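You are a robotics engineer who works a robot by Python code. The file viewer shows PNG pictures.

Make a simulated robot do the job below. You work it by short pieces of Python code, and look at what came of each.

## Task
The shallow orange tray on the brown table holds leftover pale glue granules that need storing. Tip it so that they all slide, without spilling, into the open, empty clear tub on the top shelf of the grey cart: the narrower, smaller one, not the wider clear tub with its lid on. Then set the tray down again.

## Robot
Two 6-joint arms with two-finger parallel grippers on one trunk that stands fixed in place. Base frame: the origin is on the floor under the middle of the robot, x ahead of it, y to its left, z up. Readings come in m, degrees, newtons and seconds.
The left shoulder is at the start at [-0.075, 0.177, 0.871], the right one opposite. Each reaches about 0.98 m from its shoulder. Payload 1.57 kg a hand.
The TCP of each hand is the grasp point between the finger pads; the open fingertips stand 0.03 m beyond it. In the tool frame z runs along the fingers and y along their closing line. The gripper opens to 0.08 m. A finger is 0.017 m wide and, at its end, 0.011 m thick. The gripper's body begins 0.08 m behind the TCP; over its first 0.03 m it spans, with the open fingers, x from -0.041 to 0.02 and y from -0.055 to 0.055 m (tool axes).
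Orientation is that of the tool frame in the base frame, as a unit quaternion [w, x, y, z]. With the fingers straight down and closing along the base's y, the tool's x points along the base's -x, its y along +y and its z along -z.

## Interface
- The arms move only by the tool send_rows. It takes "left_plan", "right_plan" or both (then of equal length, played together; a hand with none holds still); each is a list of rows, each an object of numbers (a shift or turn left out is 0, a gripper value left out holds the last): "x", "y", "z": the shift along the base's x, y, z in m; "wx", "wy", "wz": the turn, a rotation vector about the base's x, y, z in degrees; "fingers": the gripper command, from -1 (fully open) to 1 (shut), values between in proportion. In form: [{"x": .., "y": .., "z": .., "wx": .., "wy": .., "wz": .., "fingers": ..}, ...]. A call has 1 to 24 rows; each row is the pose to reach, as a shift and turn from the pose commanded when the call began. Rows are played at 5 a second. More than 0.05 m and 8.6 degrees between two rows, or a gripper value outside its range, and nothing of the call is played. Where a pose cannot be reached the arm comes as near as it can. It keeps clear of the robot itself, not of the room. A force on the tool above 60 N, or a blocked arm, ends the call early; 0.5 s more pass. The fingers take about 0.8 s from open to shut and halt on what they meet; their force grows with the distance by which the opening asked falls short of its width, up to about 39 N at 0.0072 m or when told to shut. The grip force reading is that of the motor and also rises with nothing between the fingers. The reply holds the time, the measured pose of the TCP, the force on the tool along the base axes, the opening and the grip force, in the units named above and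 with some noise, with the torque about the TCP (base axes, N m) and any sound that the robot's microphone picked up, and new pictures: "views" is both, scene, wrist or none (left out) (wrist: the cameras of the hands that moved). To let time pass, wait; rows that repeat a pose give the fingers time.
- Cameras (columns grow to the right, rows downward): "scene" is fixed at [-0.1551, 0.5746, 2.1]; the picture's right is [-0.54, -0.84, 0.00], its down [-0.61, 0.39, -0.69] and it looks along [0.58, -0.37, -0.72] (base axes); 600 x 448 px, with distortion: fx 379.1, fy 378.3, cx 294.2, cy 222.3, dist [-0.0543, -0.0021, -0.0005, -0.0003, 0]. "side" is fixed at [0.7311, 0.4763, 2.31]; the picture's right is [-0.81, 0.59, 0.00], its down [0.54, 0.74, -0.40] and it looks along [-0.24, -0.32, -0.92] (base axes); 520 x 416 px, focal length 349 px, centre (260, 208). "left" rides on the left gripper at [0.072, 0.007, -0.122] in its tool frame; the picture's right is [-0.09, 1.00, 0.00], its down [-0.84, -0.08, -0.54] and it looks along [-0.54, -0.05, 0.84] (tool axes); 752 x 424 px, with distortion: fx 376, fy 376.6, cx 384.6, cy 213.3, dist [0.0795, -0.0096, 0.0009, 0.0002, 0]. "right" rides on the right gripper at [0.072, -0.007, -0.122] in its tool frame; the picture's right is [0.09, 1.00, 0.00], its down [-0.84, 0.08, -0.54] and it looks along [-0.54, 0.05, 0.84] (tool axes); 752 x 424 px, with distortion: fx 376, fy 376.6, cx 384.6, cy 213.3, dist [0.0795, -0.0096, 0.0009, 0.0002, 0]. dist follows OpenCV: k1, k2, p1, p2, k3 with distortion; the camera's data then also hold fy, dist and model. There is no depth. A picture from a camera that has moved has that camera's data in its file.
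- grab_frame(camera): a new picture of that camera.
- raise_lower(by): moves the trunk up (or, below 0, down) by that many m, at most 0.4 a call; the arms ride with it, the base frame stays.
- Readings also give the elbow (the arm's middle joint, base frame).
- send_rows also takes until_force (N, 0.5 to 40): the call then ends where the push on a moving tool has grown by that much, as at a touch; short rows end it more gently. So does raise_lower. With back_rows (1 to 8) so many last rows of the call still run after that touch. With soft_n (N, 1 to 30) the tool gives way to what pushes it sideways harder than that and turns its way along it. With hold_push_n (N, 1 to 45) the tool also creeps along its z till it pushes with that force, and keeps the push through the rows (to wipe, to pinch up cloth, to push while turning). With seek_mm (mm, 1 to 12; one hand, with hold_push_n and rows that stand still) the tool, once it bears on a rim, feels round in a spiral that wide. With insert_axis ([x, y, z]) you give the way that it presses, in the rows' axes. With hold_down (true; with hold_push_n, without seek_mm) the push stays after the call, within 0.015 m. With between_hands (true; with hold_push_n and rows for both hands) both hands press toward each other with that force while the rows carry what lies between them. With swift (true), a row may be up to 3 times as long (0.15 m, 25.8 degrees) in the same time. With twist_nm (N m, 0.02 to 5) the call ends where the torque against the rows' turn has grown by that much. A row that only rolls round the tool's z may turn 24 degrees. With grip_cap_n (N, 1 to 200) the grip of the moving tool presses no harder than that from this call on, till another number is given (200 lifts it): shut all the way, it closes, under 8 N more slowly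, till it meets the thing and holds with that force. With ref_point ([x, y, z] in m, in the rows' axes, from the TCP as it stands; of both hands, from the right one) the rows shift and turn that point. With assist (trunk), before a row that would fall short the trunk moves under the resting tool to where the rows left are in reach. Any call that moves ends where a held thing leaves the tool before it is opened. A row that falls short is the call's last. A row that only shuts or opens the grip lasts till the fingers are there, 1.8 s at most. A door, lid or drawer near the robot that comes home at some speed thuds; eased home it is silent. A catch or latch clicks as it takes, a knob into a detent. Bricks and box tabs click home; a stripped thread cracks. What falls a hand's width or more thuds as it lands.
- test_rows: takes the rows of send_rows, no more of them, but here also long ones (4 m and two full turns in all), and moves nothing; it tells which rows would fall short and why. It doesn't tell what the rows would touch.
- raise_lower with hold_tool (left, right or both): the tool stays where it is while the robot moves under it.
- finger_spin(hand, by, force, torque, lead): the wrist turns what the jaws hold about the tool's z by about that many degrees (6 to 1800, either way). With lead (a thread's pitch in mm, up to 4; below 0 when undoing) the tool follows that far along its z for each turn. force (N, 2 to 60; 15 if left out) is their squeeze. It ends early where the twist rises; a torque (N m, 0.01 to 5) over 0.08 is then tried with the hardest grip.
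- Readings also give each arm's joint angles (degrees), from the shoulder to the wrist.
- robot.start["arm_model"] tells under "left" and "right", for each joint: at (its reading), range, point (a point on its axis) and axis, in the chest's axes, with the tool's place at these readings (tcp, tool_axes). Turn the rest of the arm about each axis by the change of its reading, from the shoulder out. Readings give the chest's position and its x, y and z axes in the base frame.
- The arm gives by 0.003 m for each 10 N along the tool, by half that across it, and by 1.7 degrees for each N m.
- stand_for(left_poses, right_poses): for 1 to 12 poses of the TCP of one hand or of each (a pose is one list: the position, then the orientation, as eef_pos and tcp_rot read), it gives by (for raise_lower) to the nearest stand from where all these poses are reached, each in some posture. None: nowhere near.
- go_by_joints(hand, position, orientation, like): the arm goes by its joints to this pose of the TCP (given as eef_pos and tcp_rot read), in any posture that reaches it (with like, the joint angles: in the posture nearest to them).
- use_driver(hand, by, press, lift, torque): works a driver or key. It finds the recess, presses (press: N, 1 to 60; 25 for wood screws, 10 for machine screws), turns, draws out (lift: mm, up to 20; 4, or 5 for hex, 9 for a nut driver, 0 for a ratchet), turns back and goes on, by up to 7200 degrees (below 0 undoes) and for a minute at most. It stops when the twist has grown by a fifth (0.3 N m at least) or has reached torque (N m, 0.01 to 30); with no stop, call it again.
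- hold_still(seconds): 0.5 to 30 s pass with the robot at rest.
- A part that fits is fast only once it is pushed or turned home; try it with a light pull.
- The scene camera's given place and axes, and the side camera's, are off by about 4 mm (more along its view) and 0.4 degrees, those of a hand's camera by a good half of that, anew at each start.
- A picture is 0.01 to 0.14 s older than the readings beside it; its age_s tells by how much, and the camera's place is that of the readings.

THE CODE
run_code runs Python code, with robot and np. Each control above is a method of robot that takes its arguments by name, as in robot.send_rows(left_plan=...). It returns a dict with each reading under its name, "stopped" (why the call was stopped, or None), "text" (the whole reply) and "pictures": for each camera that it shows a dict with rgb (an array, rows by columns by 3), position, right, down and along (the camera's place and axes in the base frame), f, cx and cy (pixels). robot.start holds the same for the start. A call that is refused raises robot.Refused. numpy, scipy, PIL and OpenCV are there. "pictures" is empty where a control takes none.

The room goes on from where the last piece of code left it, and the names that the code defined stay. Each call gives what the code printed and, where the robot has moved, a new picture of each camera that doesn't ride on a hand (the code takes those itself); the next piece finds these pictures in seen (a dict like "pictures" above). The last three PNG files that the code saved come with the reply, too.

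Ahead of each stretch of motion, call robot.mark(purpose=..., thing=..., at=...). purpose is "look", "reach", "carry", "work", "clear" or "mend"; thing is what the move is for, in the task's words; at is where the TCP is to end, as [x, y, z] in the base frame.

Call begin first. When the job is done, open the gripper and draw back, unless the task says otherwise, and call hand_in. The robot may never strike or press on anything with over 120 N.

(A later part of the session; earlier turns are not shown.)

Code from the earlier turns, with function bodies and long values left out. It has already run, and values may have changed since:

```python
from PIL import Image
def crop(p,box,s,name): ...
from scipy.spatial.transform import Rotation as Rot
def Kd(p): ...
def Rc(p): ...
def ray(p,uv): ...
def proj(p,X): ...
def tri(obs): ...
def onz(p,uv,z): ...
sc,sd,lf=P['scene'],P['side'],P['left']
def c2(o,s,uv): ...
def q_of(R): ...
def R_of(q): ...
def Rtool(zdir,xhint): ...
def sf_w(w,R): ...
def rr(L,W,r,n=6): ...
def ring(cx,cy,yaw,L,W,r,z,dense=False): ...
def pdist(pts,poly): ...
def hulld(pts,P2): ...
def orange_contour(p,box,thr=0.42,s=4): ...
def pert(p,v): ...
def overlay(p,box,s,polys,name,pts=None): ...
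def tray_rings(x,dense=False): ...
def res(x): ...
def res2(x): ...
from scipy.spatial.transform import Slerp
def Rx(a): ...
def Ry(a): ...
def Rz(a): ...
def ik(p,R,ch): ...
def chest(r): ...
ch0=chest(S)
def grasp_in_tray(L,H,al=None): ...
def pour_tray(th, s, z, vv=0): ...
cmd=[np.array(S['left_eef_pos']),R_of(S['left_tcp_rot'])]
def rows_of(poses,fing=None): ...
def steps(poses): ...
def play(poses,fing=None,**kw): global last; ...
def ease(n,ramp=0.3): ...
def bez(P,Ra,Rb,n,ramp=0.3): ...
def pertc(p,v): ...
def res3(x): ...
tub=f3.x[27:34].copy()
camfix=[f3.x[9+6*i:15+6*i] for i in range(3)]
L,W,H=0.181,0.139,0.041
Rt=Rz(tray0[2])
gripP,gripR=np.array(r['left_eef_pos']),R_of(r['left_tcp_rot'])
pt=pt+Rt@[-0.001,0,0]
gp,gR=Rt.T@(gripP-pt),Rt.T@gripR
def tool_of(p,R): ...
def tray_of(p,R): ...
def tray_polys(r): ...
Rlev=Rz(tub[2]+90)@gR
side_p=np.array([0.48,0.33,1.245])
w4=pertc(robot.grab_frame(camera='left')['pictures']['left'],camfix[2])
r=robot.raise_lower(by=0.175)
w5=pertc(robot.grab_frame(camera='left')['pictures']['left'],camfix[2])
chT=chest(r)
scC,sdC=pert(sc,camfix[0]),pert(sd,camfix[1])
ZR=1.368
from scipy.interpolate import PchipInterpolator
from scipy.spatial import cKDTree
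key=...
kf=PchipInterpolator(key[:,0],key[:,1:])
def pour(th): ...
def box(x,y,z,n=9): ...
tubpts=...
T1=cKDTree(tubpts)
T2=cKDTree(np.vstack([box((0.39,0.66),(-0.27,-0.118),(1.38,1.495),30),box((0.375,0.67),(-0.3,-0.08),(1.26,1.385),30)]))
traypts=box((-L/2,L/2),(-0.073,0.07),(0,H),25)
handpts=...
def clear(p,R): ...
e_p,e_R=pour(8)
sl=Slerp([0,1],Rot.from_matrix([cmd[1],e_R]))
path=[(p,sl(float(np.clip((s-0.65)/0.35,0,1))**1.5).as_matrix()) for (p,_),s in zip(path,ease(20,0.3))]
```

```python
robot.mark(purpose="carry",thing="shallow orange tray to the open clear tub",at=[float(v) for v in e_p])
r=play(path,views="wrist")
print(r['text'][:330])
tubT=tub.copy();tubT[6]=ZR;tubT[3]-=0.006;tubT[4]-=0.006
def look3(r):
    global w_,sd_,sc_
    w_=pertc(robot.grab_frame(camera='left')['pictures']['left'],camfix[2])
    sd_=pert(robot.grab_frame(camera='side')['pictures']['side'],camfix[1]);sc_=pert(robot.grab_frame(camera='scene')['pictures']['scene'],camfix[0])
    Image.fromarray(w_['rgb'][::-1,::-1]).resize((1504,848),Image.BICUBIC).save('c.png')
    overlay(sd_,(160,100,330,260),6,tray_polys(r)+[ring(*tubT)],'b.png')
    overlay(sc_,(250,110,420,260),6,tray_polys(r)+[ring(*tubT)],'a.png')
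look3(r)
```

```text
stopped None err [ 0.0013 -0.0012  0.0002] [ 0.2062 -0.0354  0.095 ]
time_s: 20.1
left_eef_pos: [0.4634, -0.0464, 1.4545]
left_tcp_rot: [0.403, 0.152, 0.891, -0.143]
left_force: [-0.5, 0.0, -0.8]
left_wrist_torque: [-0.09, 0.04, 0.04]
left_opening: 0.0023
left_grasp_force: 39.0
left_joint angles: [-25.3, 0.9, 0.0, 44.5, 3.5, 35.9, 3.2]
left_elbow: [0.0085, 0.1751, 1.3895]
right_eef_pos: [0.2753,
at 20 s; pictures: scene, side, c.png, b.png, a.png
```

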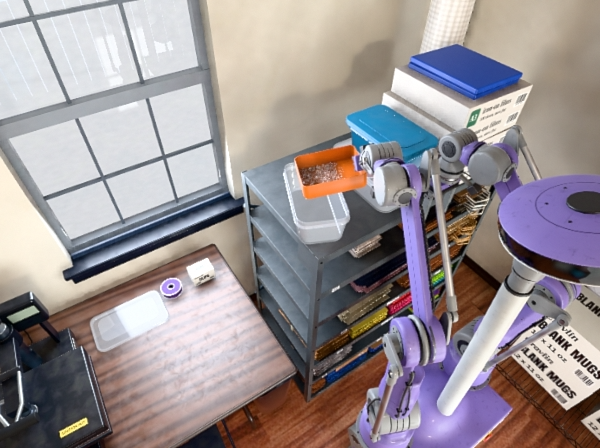

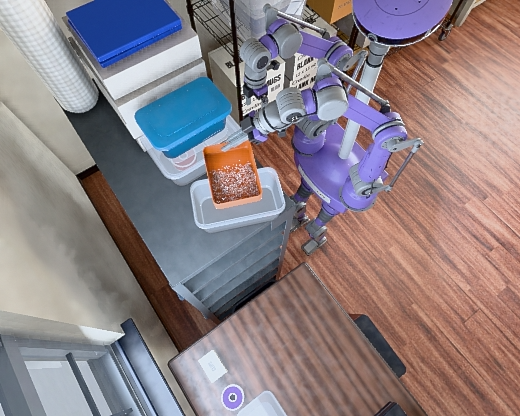

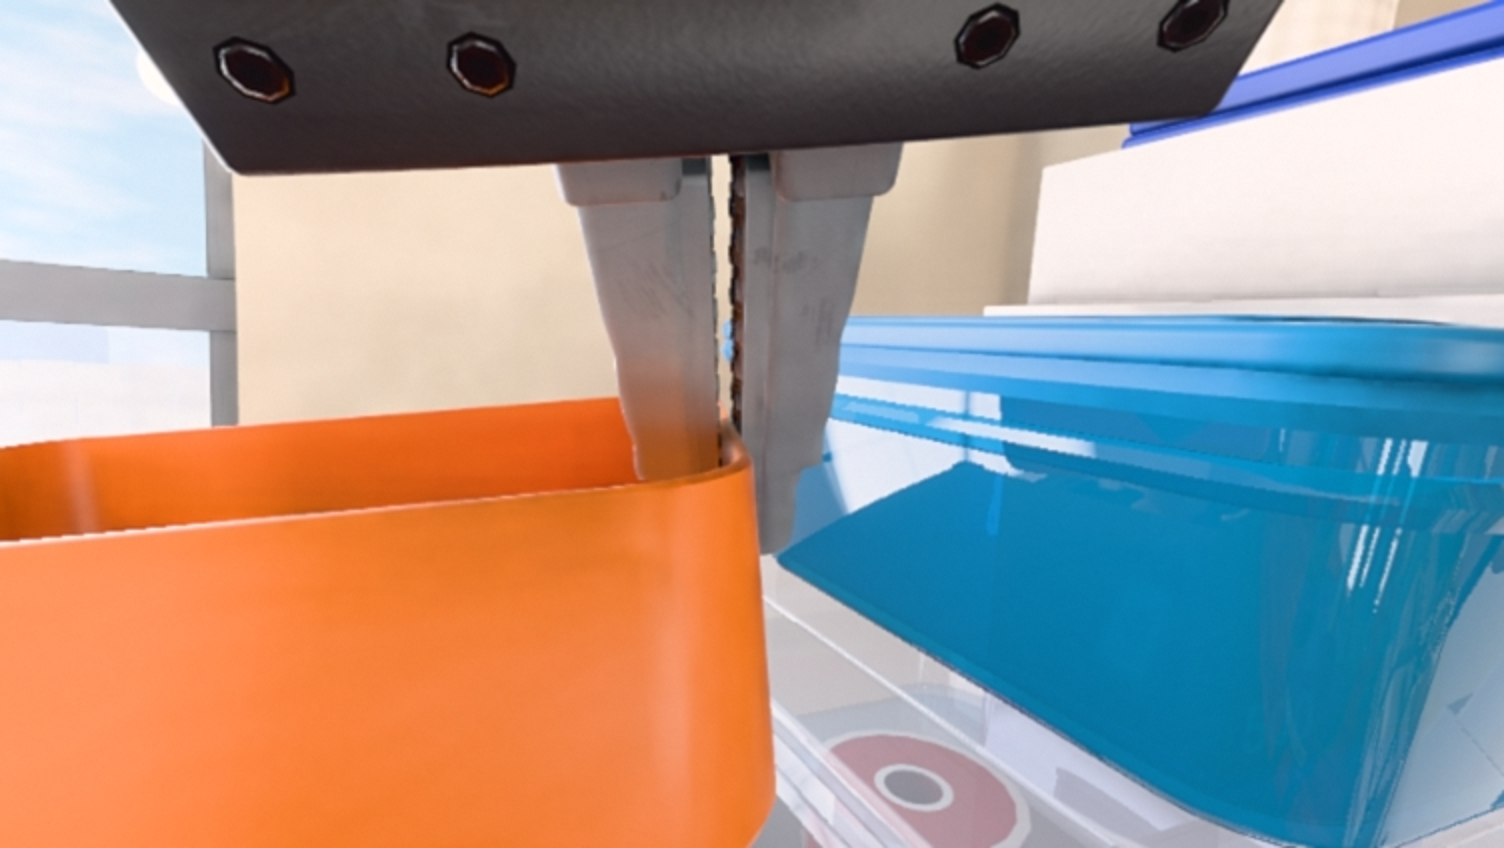

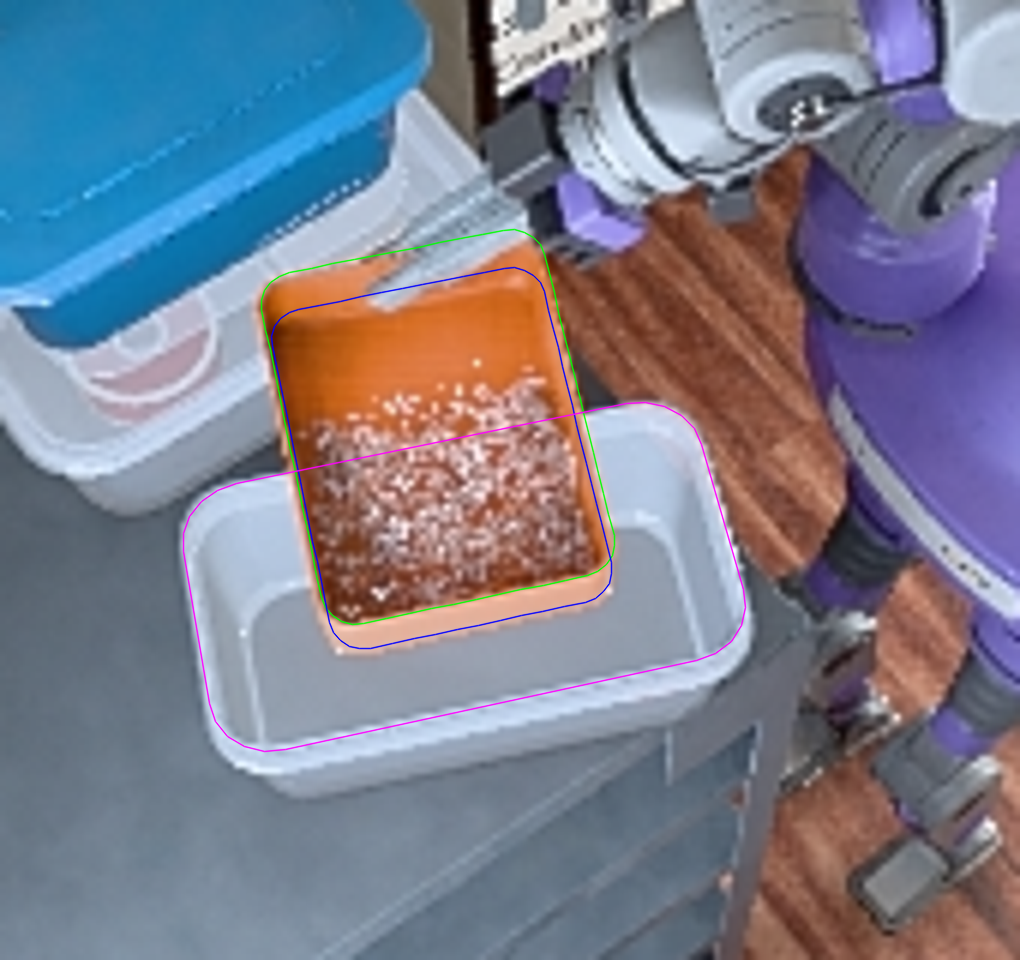

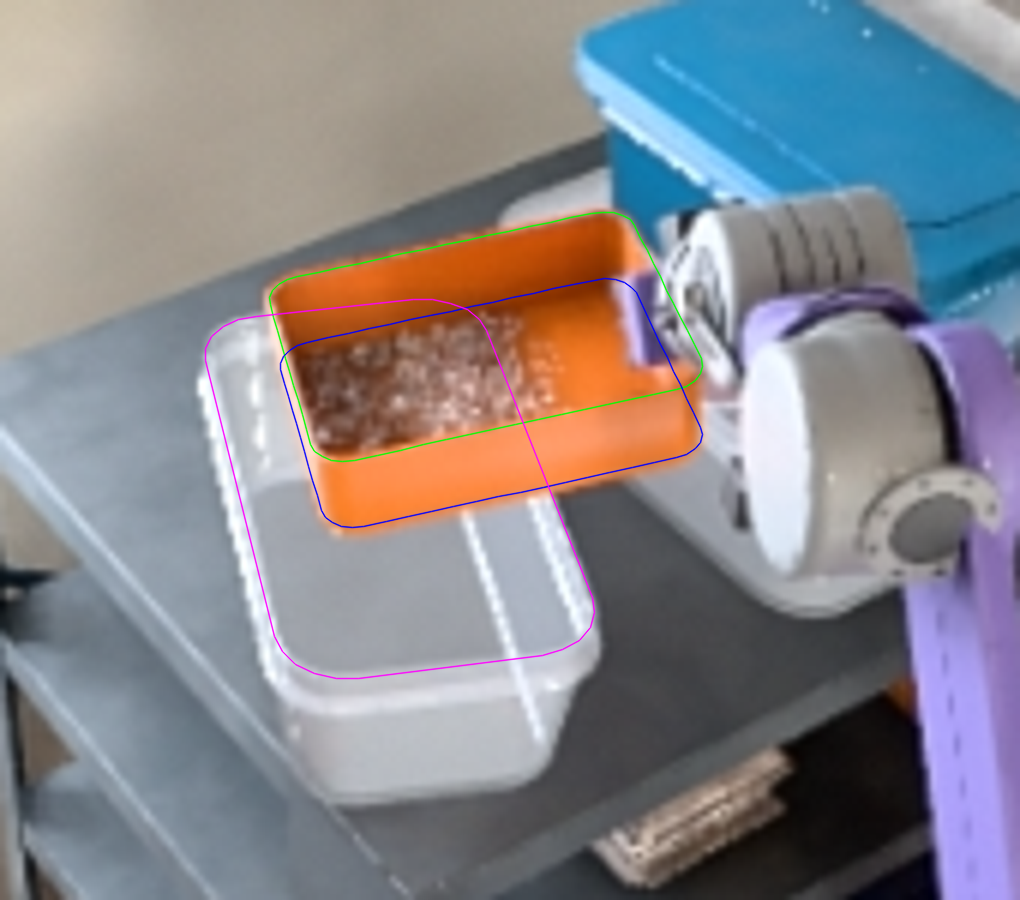

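```python
robot.mark(purpose="work",thing="tip the glue granules into the open clear tub",at=[float(v) for v in pour(135)[0]])
path=[pour(8+(68-8)*s) for s in ease(24,0.15)]
print(steps(path))
r=play(path,views="wrist")
print(r['text'][:330]);print([ (k,v) for k,v in r.items() if 'sound' in k or 'hear' in k])
look3(r)
```

```text
(np.float64(0.007008115933406589), np.float64(2.941176470588254))
stopped None err [0.003  0.0003 0.0002] [ 0.0503 -0.1988 -0.1657]
time_s: 25.1
left_eef_pos: [0.4917, 0.0184, 1.5133]
left_tcp_rot: [0.247, -0.08, 0.783, -0.566]
left_force: [0.2, 0.2, -1.0]
left_wrist_torque: [0.01, 0.0, -0.03]
left_opening: 0.0024
left_grasp_force: 38.9
left_joint angles: [4.3, 4.4, 0.0, 49.9, 77.0, 64.6, -15.6]
left_elbow: [0.032, 0.179, 1.3869]
right_eef_pos: [0.2751, -0.1
[]
at 25 s; pictures: scene, side, c.png, b.png, a.png
```

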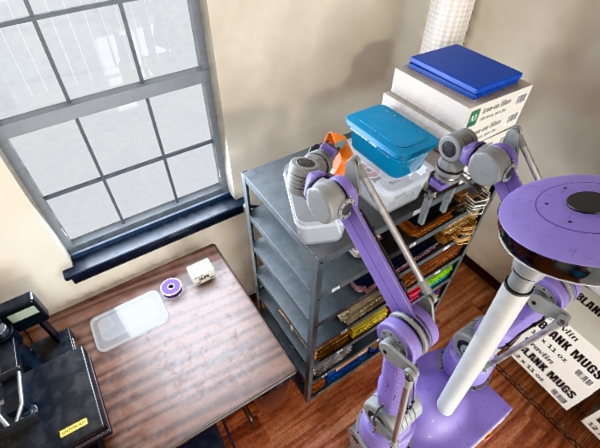

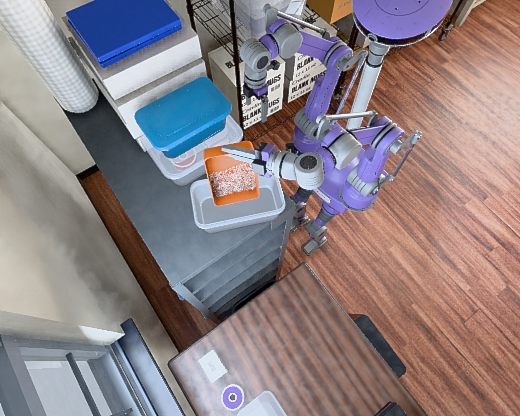

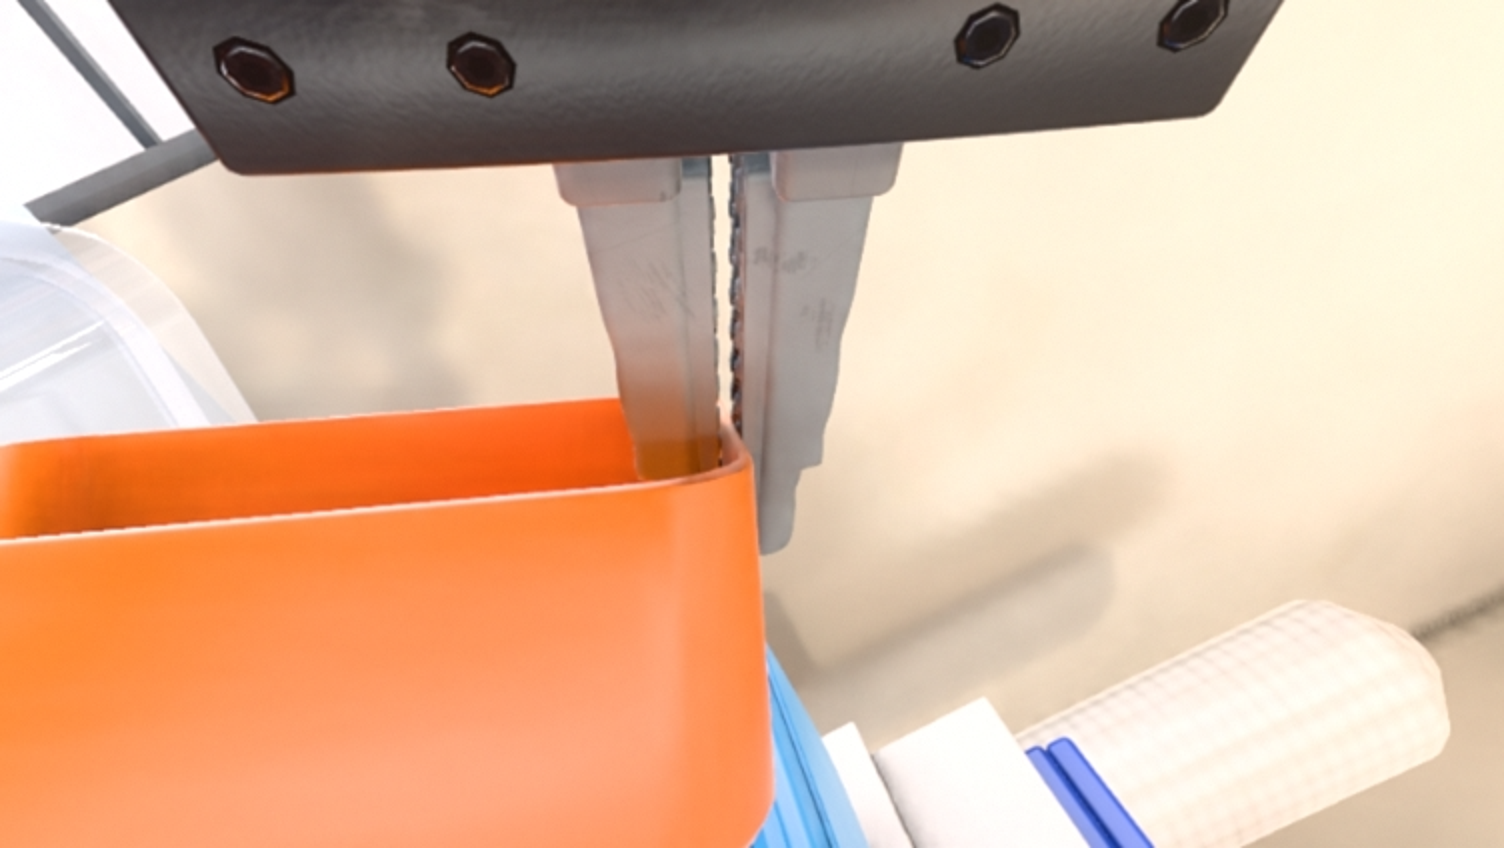

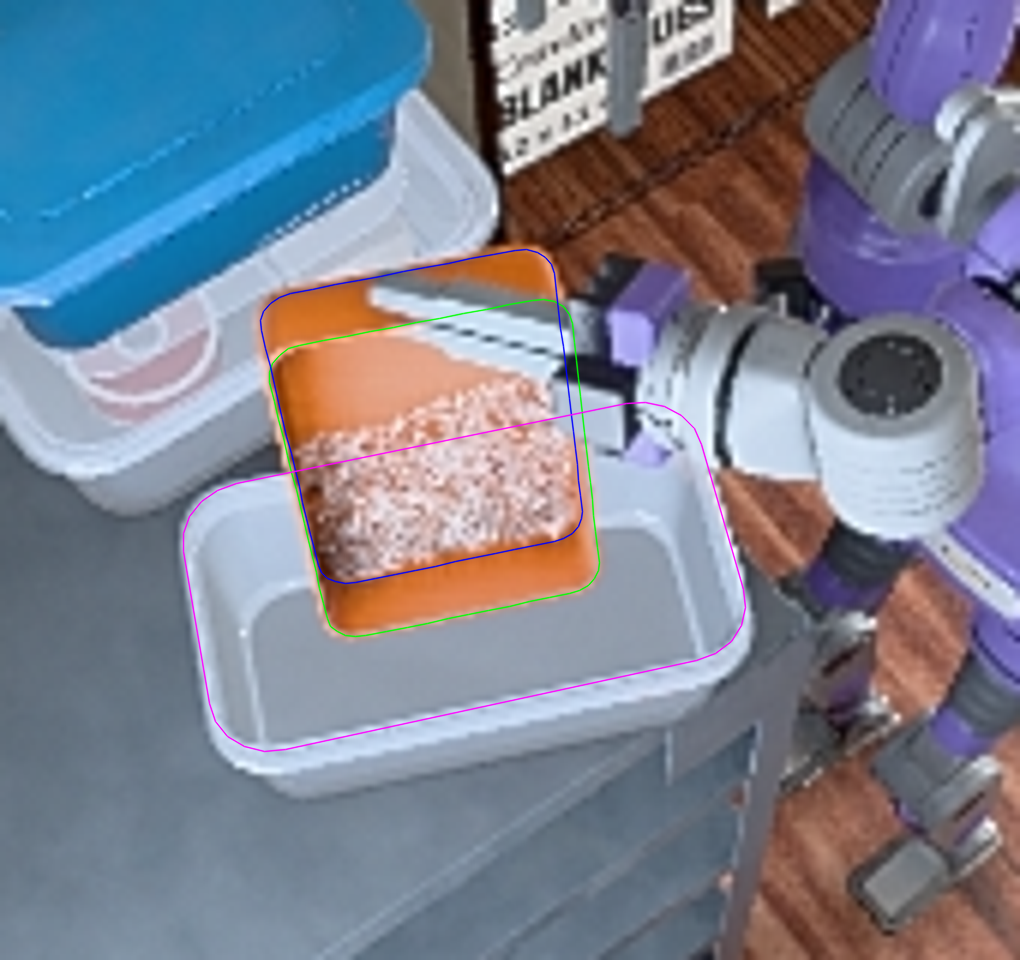

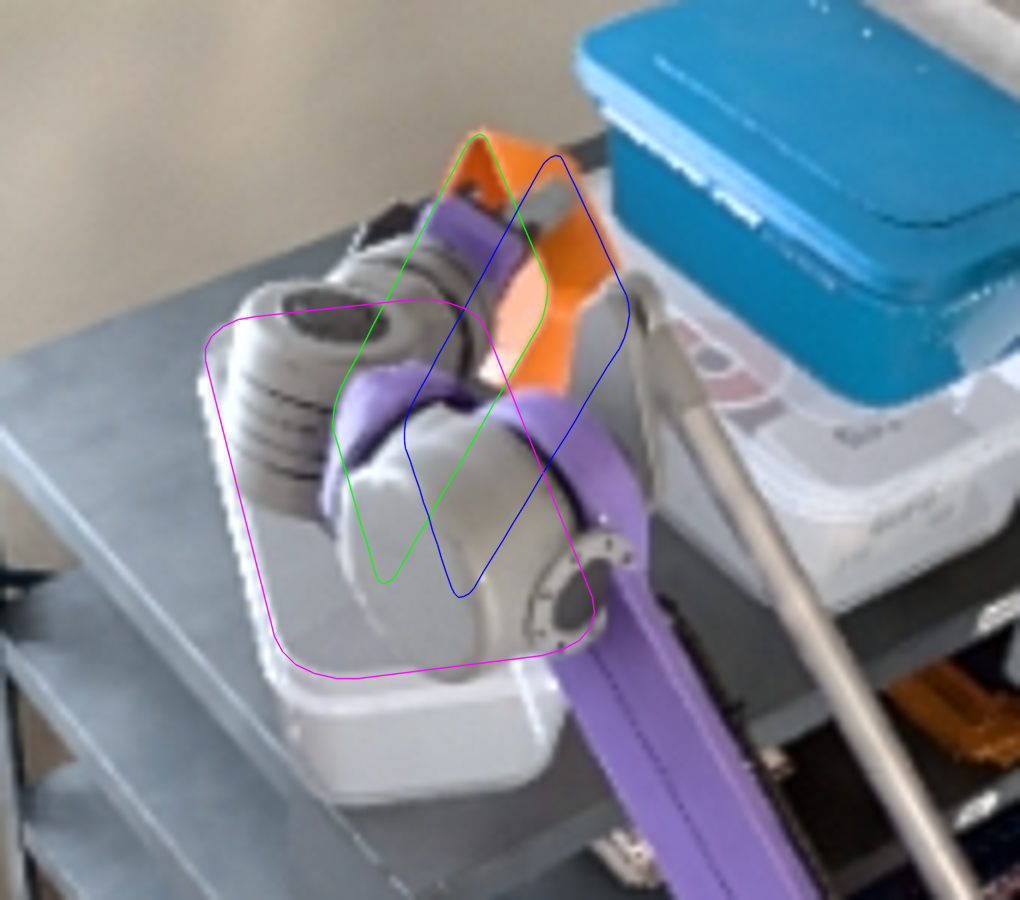

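```python
s68,z68=kf(68)
key2=np.array([(68,s68+H*np.sin(np.radians(68)),z68+H*np.cos(np.radians(68))),(81,0.003,1.371),(95,-0.003,1.373),(135,-0.008,1.373),(160,-0.008,1.376)])
kf2=PchipInterpolator(key2[:,0],key2[:,1:])
def pour2(th):
    s,z=kf2(th);a=np.radians(th);return tool_of(*pour_tray(th,s-H*np.sin(a),z-H*np.cos(a),vv=-0.002))
for th in[68,75,81,95,112,135,150,160]:
    p,R=pour2(th);q,d=ik(p,R,chT);print(th,p,q.round(0),round(d,3),clear(p,R))
path=[pour2(68+(112-68)*s) for s in ease(22,0.15)]
print(steps(path),robot.test_rows(left_plan=rows_of(path))['text'])
robot.mark(purpose="work",thing="tip the glue granules into the open clear tub",at=[float(v) for v in pour2(135)[0]])
r=play(path,views="wrist")
print(r['text'])
look3(r)
```

```text
68 [0.4887 0.0181 1.5131] [  4.   4.  50.  77.  65. -15.] 0.608 [0.031 0.108 0.076 0.102]
75 [0.4939 0.0304 1.536 ] [  7.   7.  48.  82.  68. -12.] 0.618 [0.033 0.131 0.082 0.122]
81 [0.4992 0.0431 1.5471] [ 9.  8. 49. 86. 71. -9.] 0.619 [0.032 0.135 0.083 0.135]
95 [0.5138 0.0778 1.5524] [14.  8. 55. 95. 76. -1.] 0.606 [0.028 0.122 0.081 0.166]
112 [0.5328 0.1229 1.5422] [ 18.   8.  65. 106.  79.  10.] 0.58 [0.033 0.097 0.081 0.207]
135 [0.5558 0.1777 1.5051] [ 20.   8.  81. 120.  77.  26.] 0.531 [0.048 0.065 0.089 0.251]
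150 [0.5675 0.2054 1.4704] [ 20.   8.  91. 129.  72.  35.] 0.494 [0.045 0.051 0.098 0.265]
160 [0.5731 0.2186 1.4443] [ 19.   8.  98. 134.  67.  41.] 0.468 [0.035 0.044 0.105 0.272]
(np.float64(0.008767984191280668), np.float64(2.352941176470609)) every row is in reach
stopped None err [ 0.0013 -0.0005  0.0002] [ 0.1179 -0.2312  0.0337]
time_s: 30.1
left_eef_pos: [0.5341, 0.1224, 1.5424]
left_tcp_rot: [-0.088, 0.242, -0.567, 0.783]
left_force: [-0.3, -0.2, -0.6]
left_wrist_torque: [0.09, -0.07, -0.01]
left_opening: 0.0024
left_grasp_force: 39.3
left_joint angles: [17.5, 8.4, 0.0, 65.1, 106.2, 79.4, 10.0]
left_elbow: [0.0517, 0.1922, 1.3822]
right_eef_pos: [0.2751, -0.1758, 1.3555]
right_tcp_rot: [0.001, 0.0, 1.0, 0.0]
right_force: [-0.1, -0.1, 0.4]
right_wrist_torque: [0.0, 0.02, -0.03]
right_opening: 0.0803
right_grasp_force: 0.1
right_joint angles: [0.0, -12.9, 0.0, 47.6, 0.0, 85.8, 0.0]
right_elbow: [-0.0698, -0.1789, 1.3869]
left joints allow a turn about the tool's z of: [180.0, -160.0]
trunk travel left (down, up): [-0.327, 0.001]
chest position: [-0.0496, -0.001, 1.049]
chest axes: [[0.9976, 0.0, -0.07], [0.0, 1.0, 0.0], [0.07, 0.0, 0.9976]]
at 31 s; pictures: scene, side, c.png, b.png, a.png
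```

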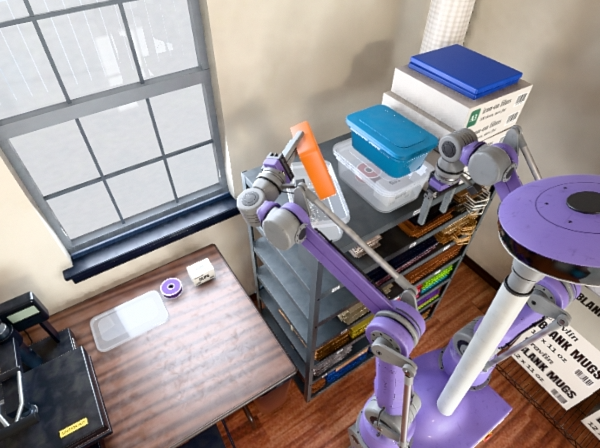

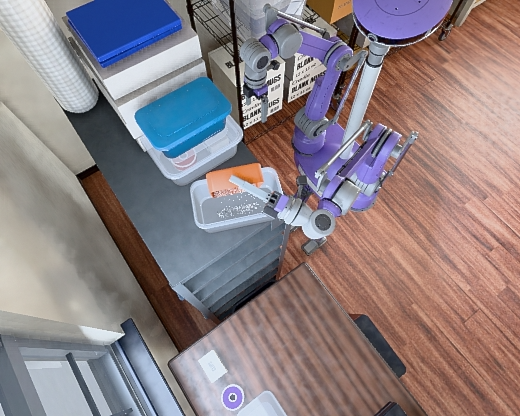

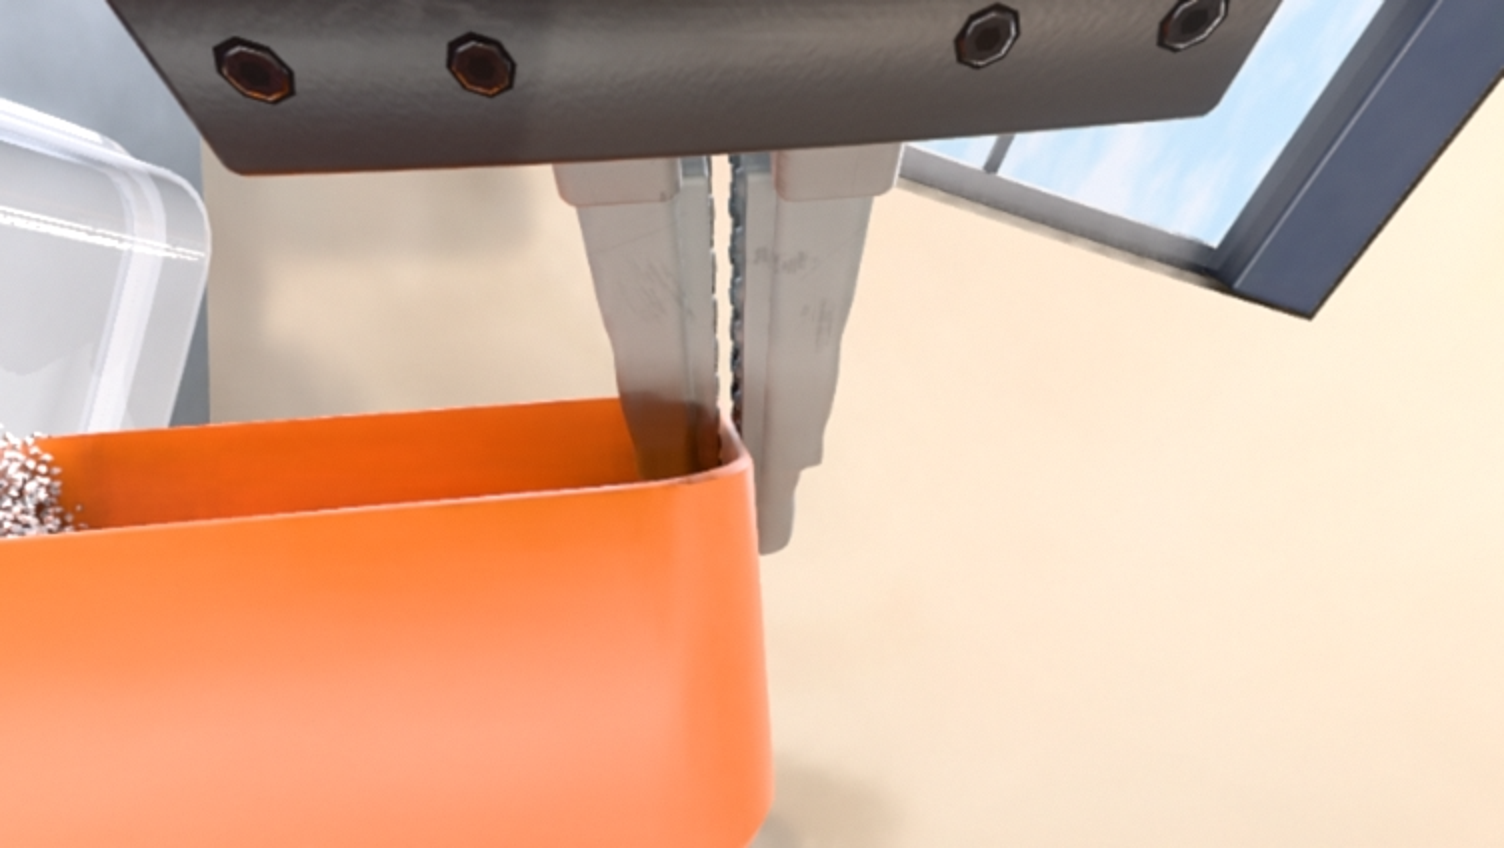

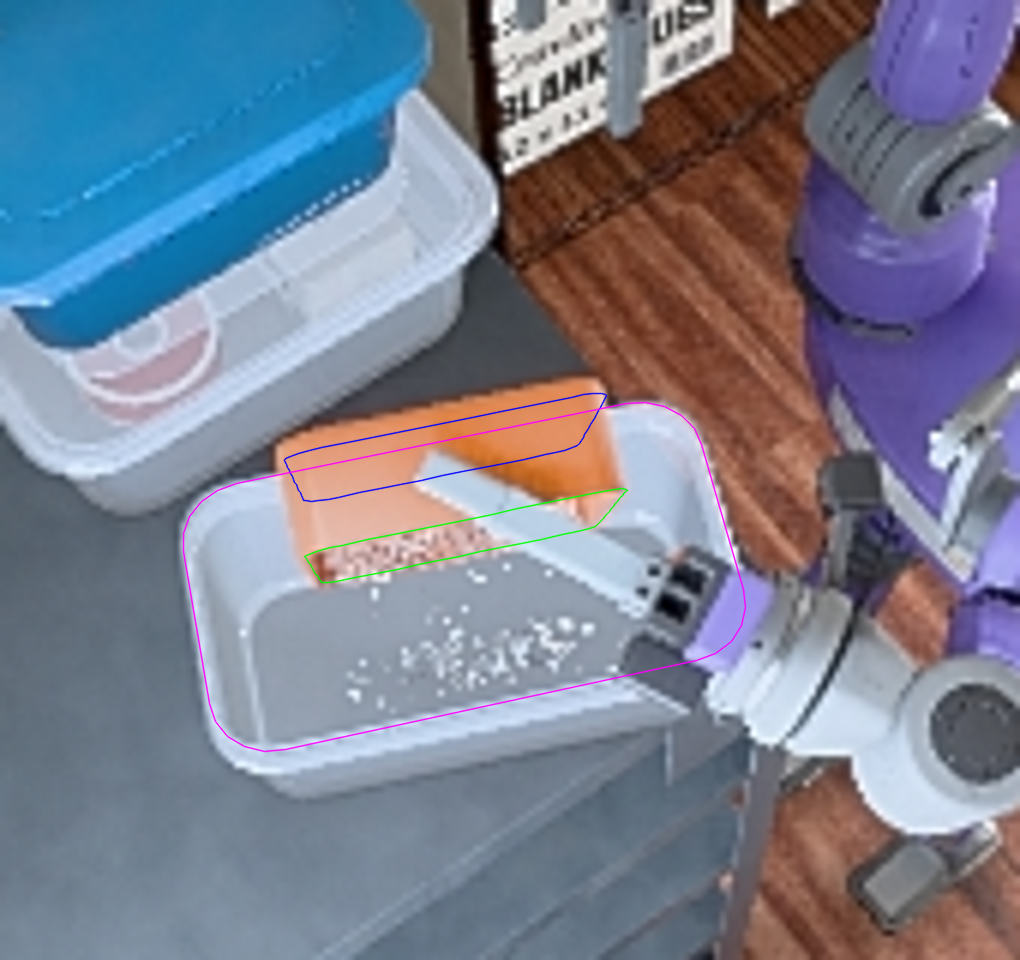

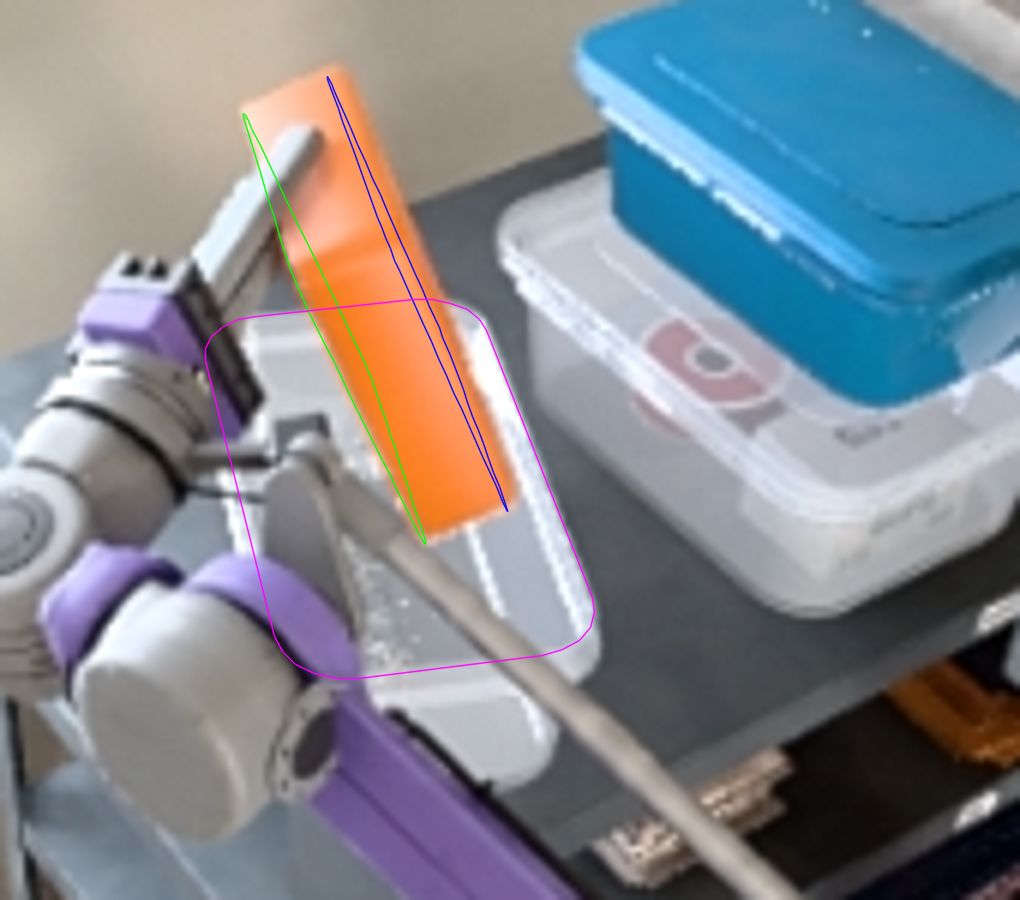

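```python
path=[pour2(112+(145-112)*s) for s in ease(24,0.12)]
robot.mark(purpose="work",thing="tip the glue granules into the open clear tub",at=[float(v) for v in path[-1][0]])
r=play(path,views="wrist")
print(r['text'][:330])
look3(r)
crop(sd_,(160,120,330,270),7,'b.png');crop(sc_,(250,110,420,260),7,'a.png')
```

```text
stopped None err [ 0.002  -0.0016  0.0008] [-0.1194 -0.1249 -0.0958]
time_s: 35.7
left_eef_pos: [0.566, 0.1955, 1.4834]
left_tcp_rot: [0.044, 0.341, -0.347, 0.873]
left_force: [0.2, 0.4, -0.8]
left_wrist_torque: [0.07, 0.01, -0.02]
left_opening: 0.0025
left_grasp_force: 38.6
left_joint angles: [20.1, 8.3, 0.0, 87.7, 125.9, 73.9, 32.4]
left_elbow: [0.0507, 0.1932, 1.3839]
right_eef_pos: [0.2752, -
at 36 s; pictures: scene, side, c.png, b.png, a.png
```

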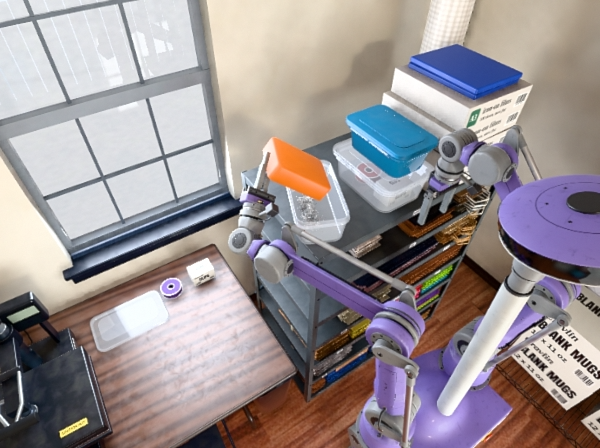

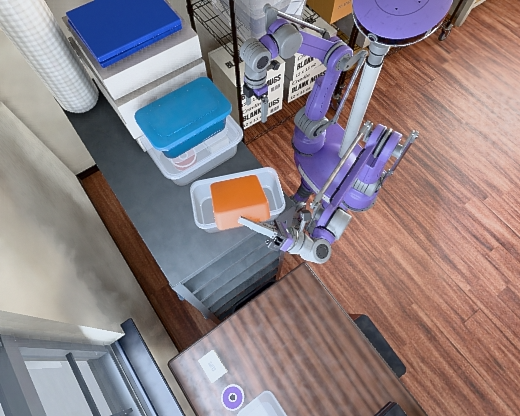

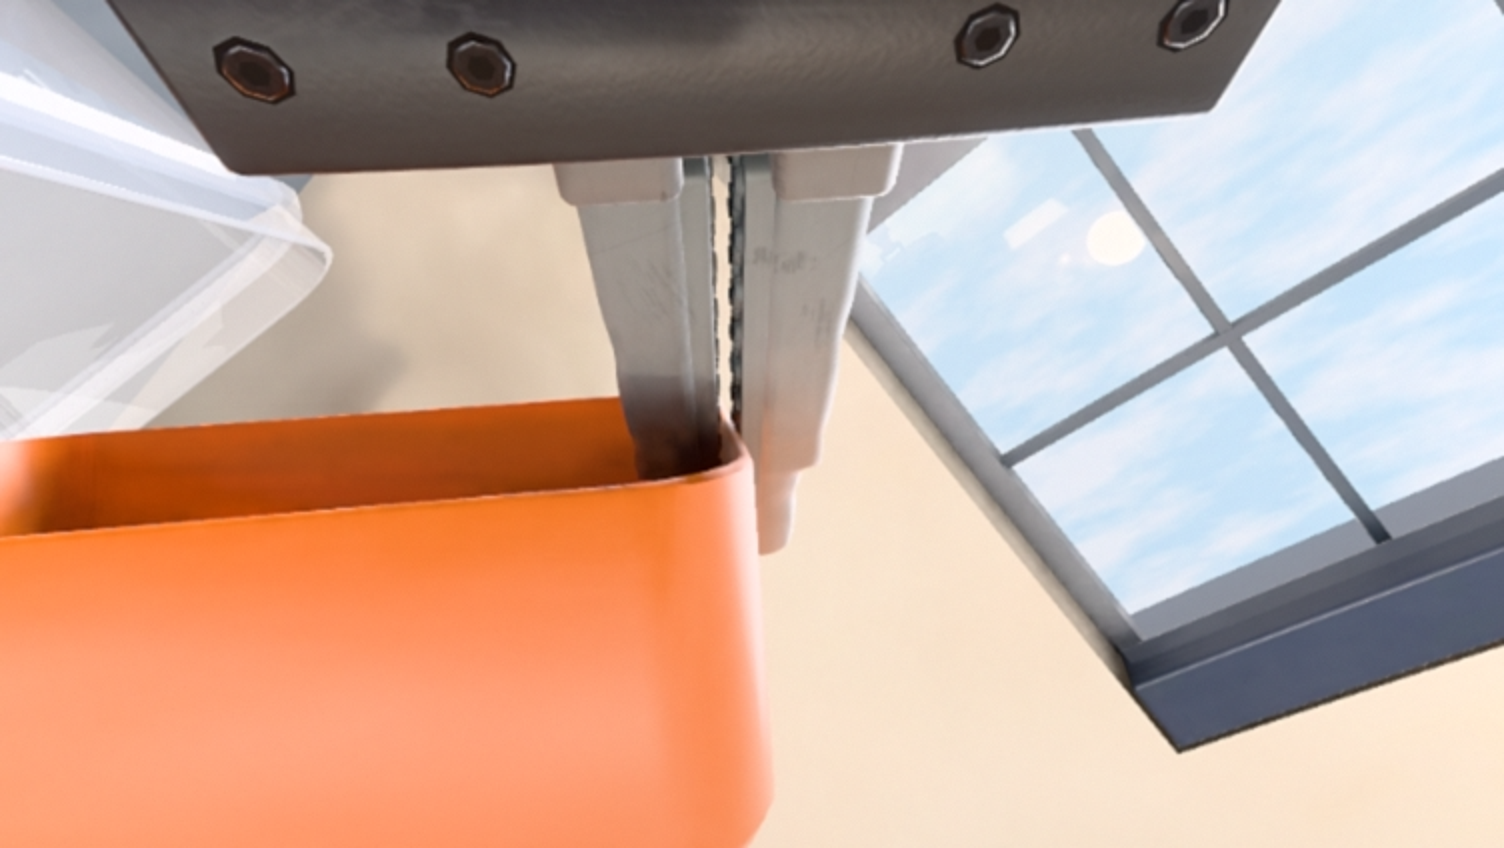

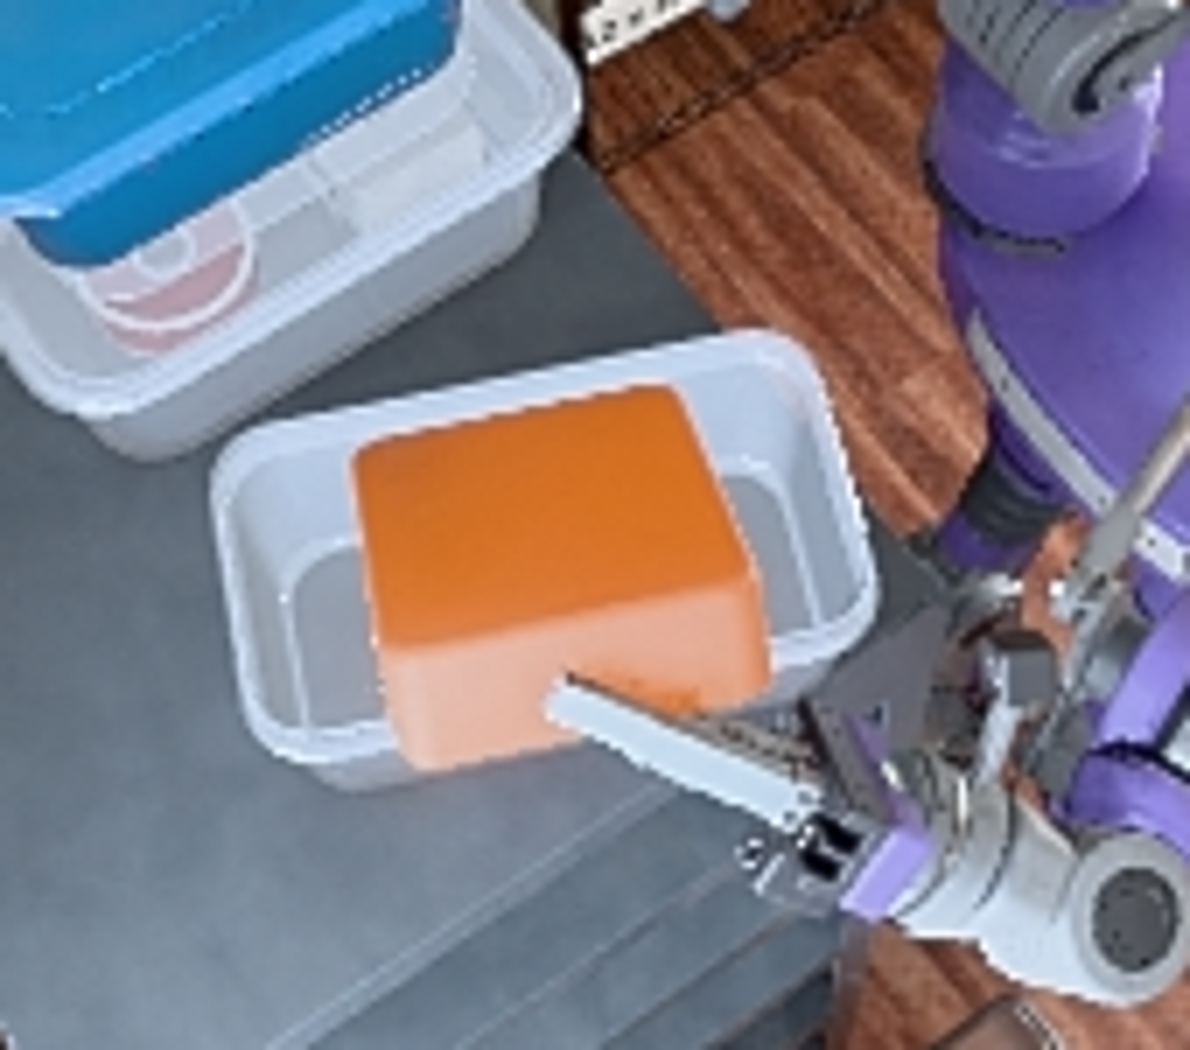

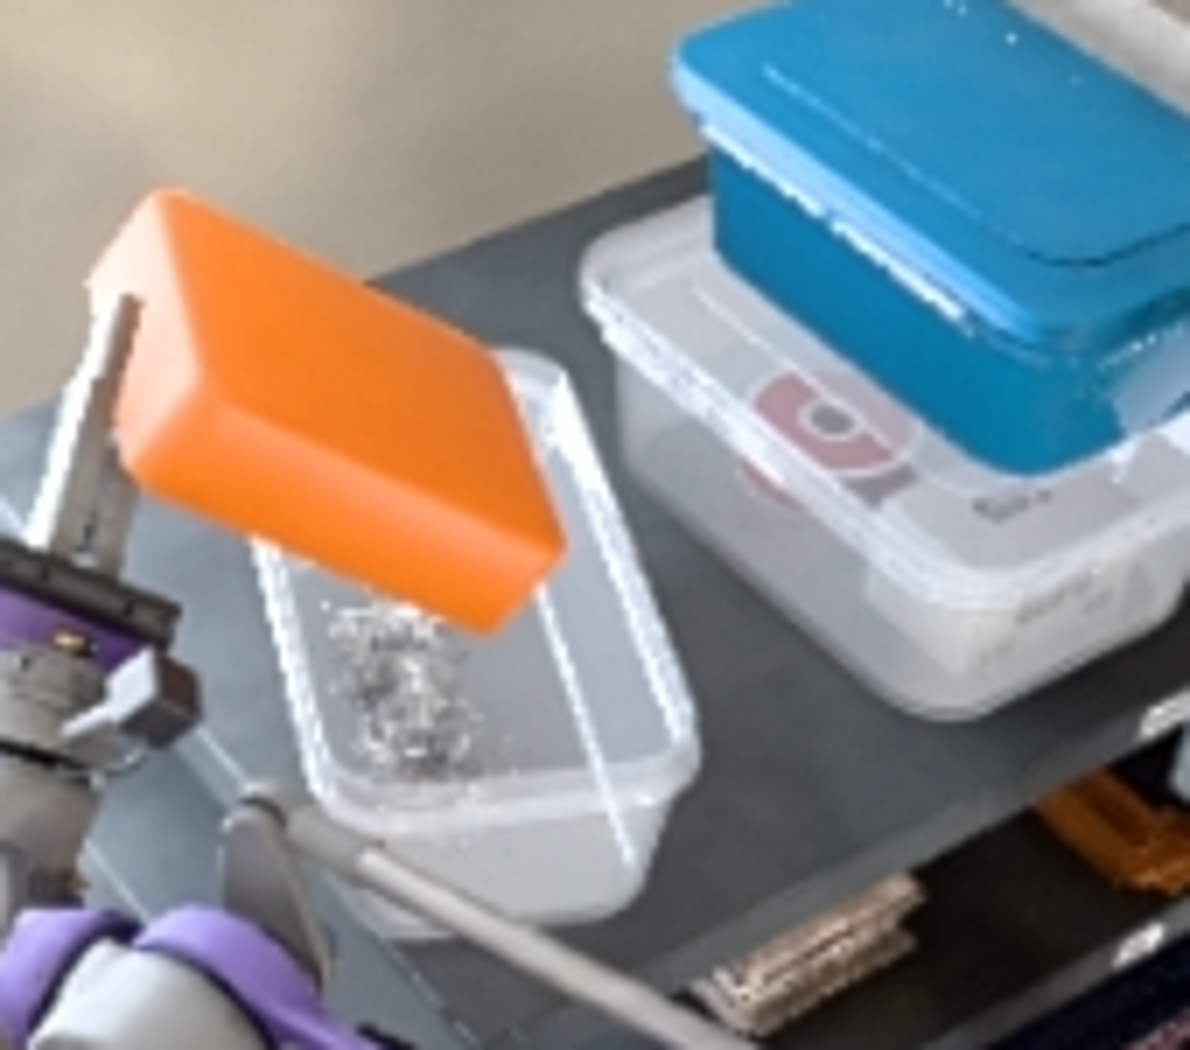

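```python
def pour3(s):
    th=145+(78-145)*s;a=np.radians(th);sl_=-0.008+0.055*s**2;z=1.374+0.022*s
    return tool_of(*pour_tray(th,sl_-H*np.sin(a),z-H*np.cos(a),vv=-0.002-0.02*s**2))
path=[pour3(s) for s in ease(14,0.25)]
for p,R in path[::3]+path[-1:]:q,d=ik(p,R,chT);print(p,q.round(0),round(d,3),clear(p,R))
t_=robot.test_rows(left_plan=rows_of(path))['text'];print(steps(path),t_)
assert 'every row' in t_
robot.mark(purpose="carry",thing="shallow orange tray back to the brown table",at=[float(v) for v in gripP])
r=play(path,views="wrist")
print(r['text'][:330])
look3(r)
crop(sd_,(180,130,310,245),9,'b.png');crop(sc_,(230,110,420,280),6,'a.png')
```

```text
[0.5637 0.1964 1.4841] [ 20.   8.  88. 126.  74.  32.] 0.508 [0.05  0.056 0.095 0.26 ]
[0.5519 0.1707 1.5198] [ 20.   8.  77. 117.  78.  23.] 0.546 [0.05  0.077 0.09  0.251]
[0.5322 0.1344 1.5547] [ 19.  10.  62. 106.  81.  10.] 0.593 [0.05  0.113 0.095 0.22 ]
[0.5104 0.1016 1.5709] [17. 13. 48. 93. 80. -3.] 0.629 [0.05  0.145 0.113 0.195]
[0.4947 0.0834 1.5702] [ 15.  15.  39.  84.  77. -11.] 0.646 [0.037 0.157 0.133 0.18 ]
[0.4943 0.0829 1.57  ] [ 15.  15.  39.  84.  76. -12.] 0.646 [0.037 0.157 0.134 0.18 ]
(np.float64(0.020098516105002573), np.float64(6.380952380952396)) every row is in reach
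stopped None err [ 0.0009 -0.0017  0.0003] [-0.1533 -0.0621 -0.1159]
time_s: 38.8
left_eef_pos: [0.4952, 0.0812, 1.5703]
left_tcp_rot: [0.212, -0.12, 0.742, -0.625]
left_force: [0.5, 0.1, 0.1]
left_wrist_torque: [0.02, -0.03, 0.01]
left_opening: 0.0025
left_grasp_force: 39.6
left_joint angles: [14.7, 15.3, 0.0, 38.3, 84.3, 76.4, -11.8]
left_elbow: [0.0899, 0.199, 1.3743]
right_eef_pos: [0.2751, -
at 39 s; pictures: scene, side, c.png, b.png, a.png
```

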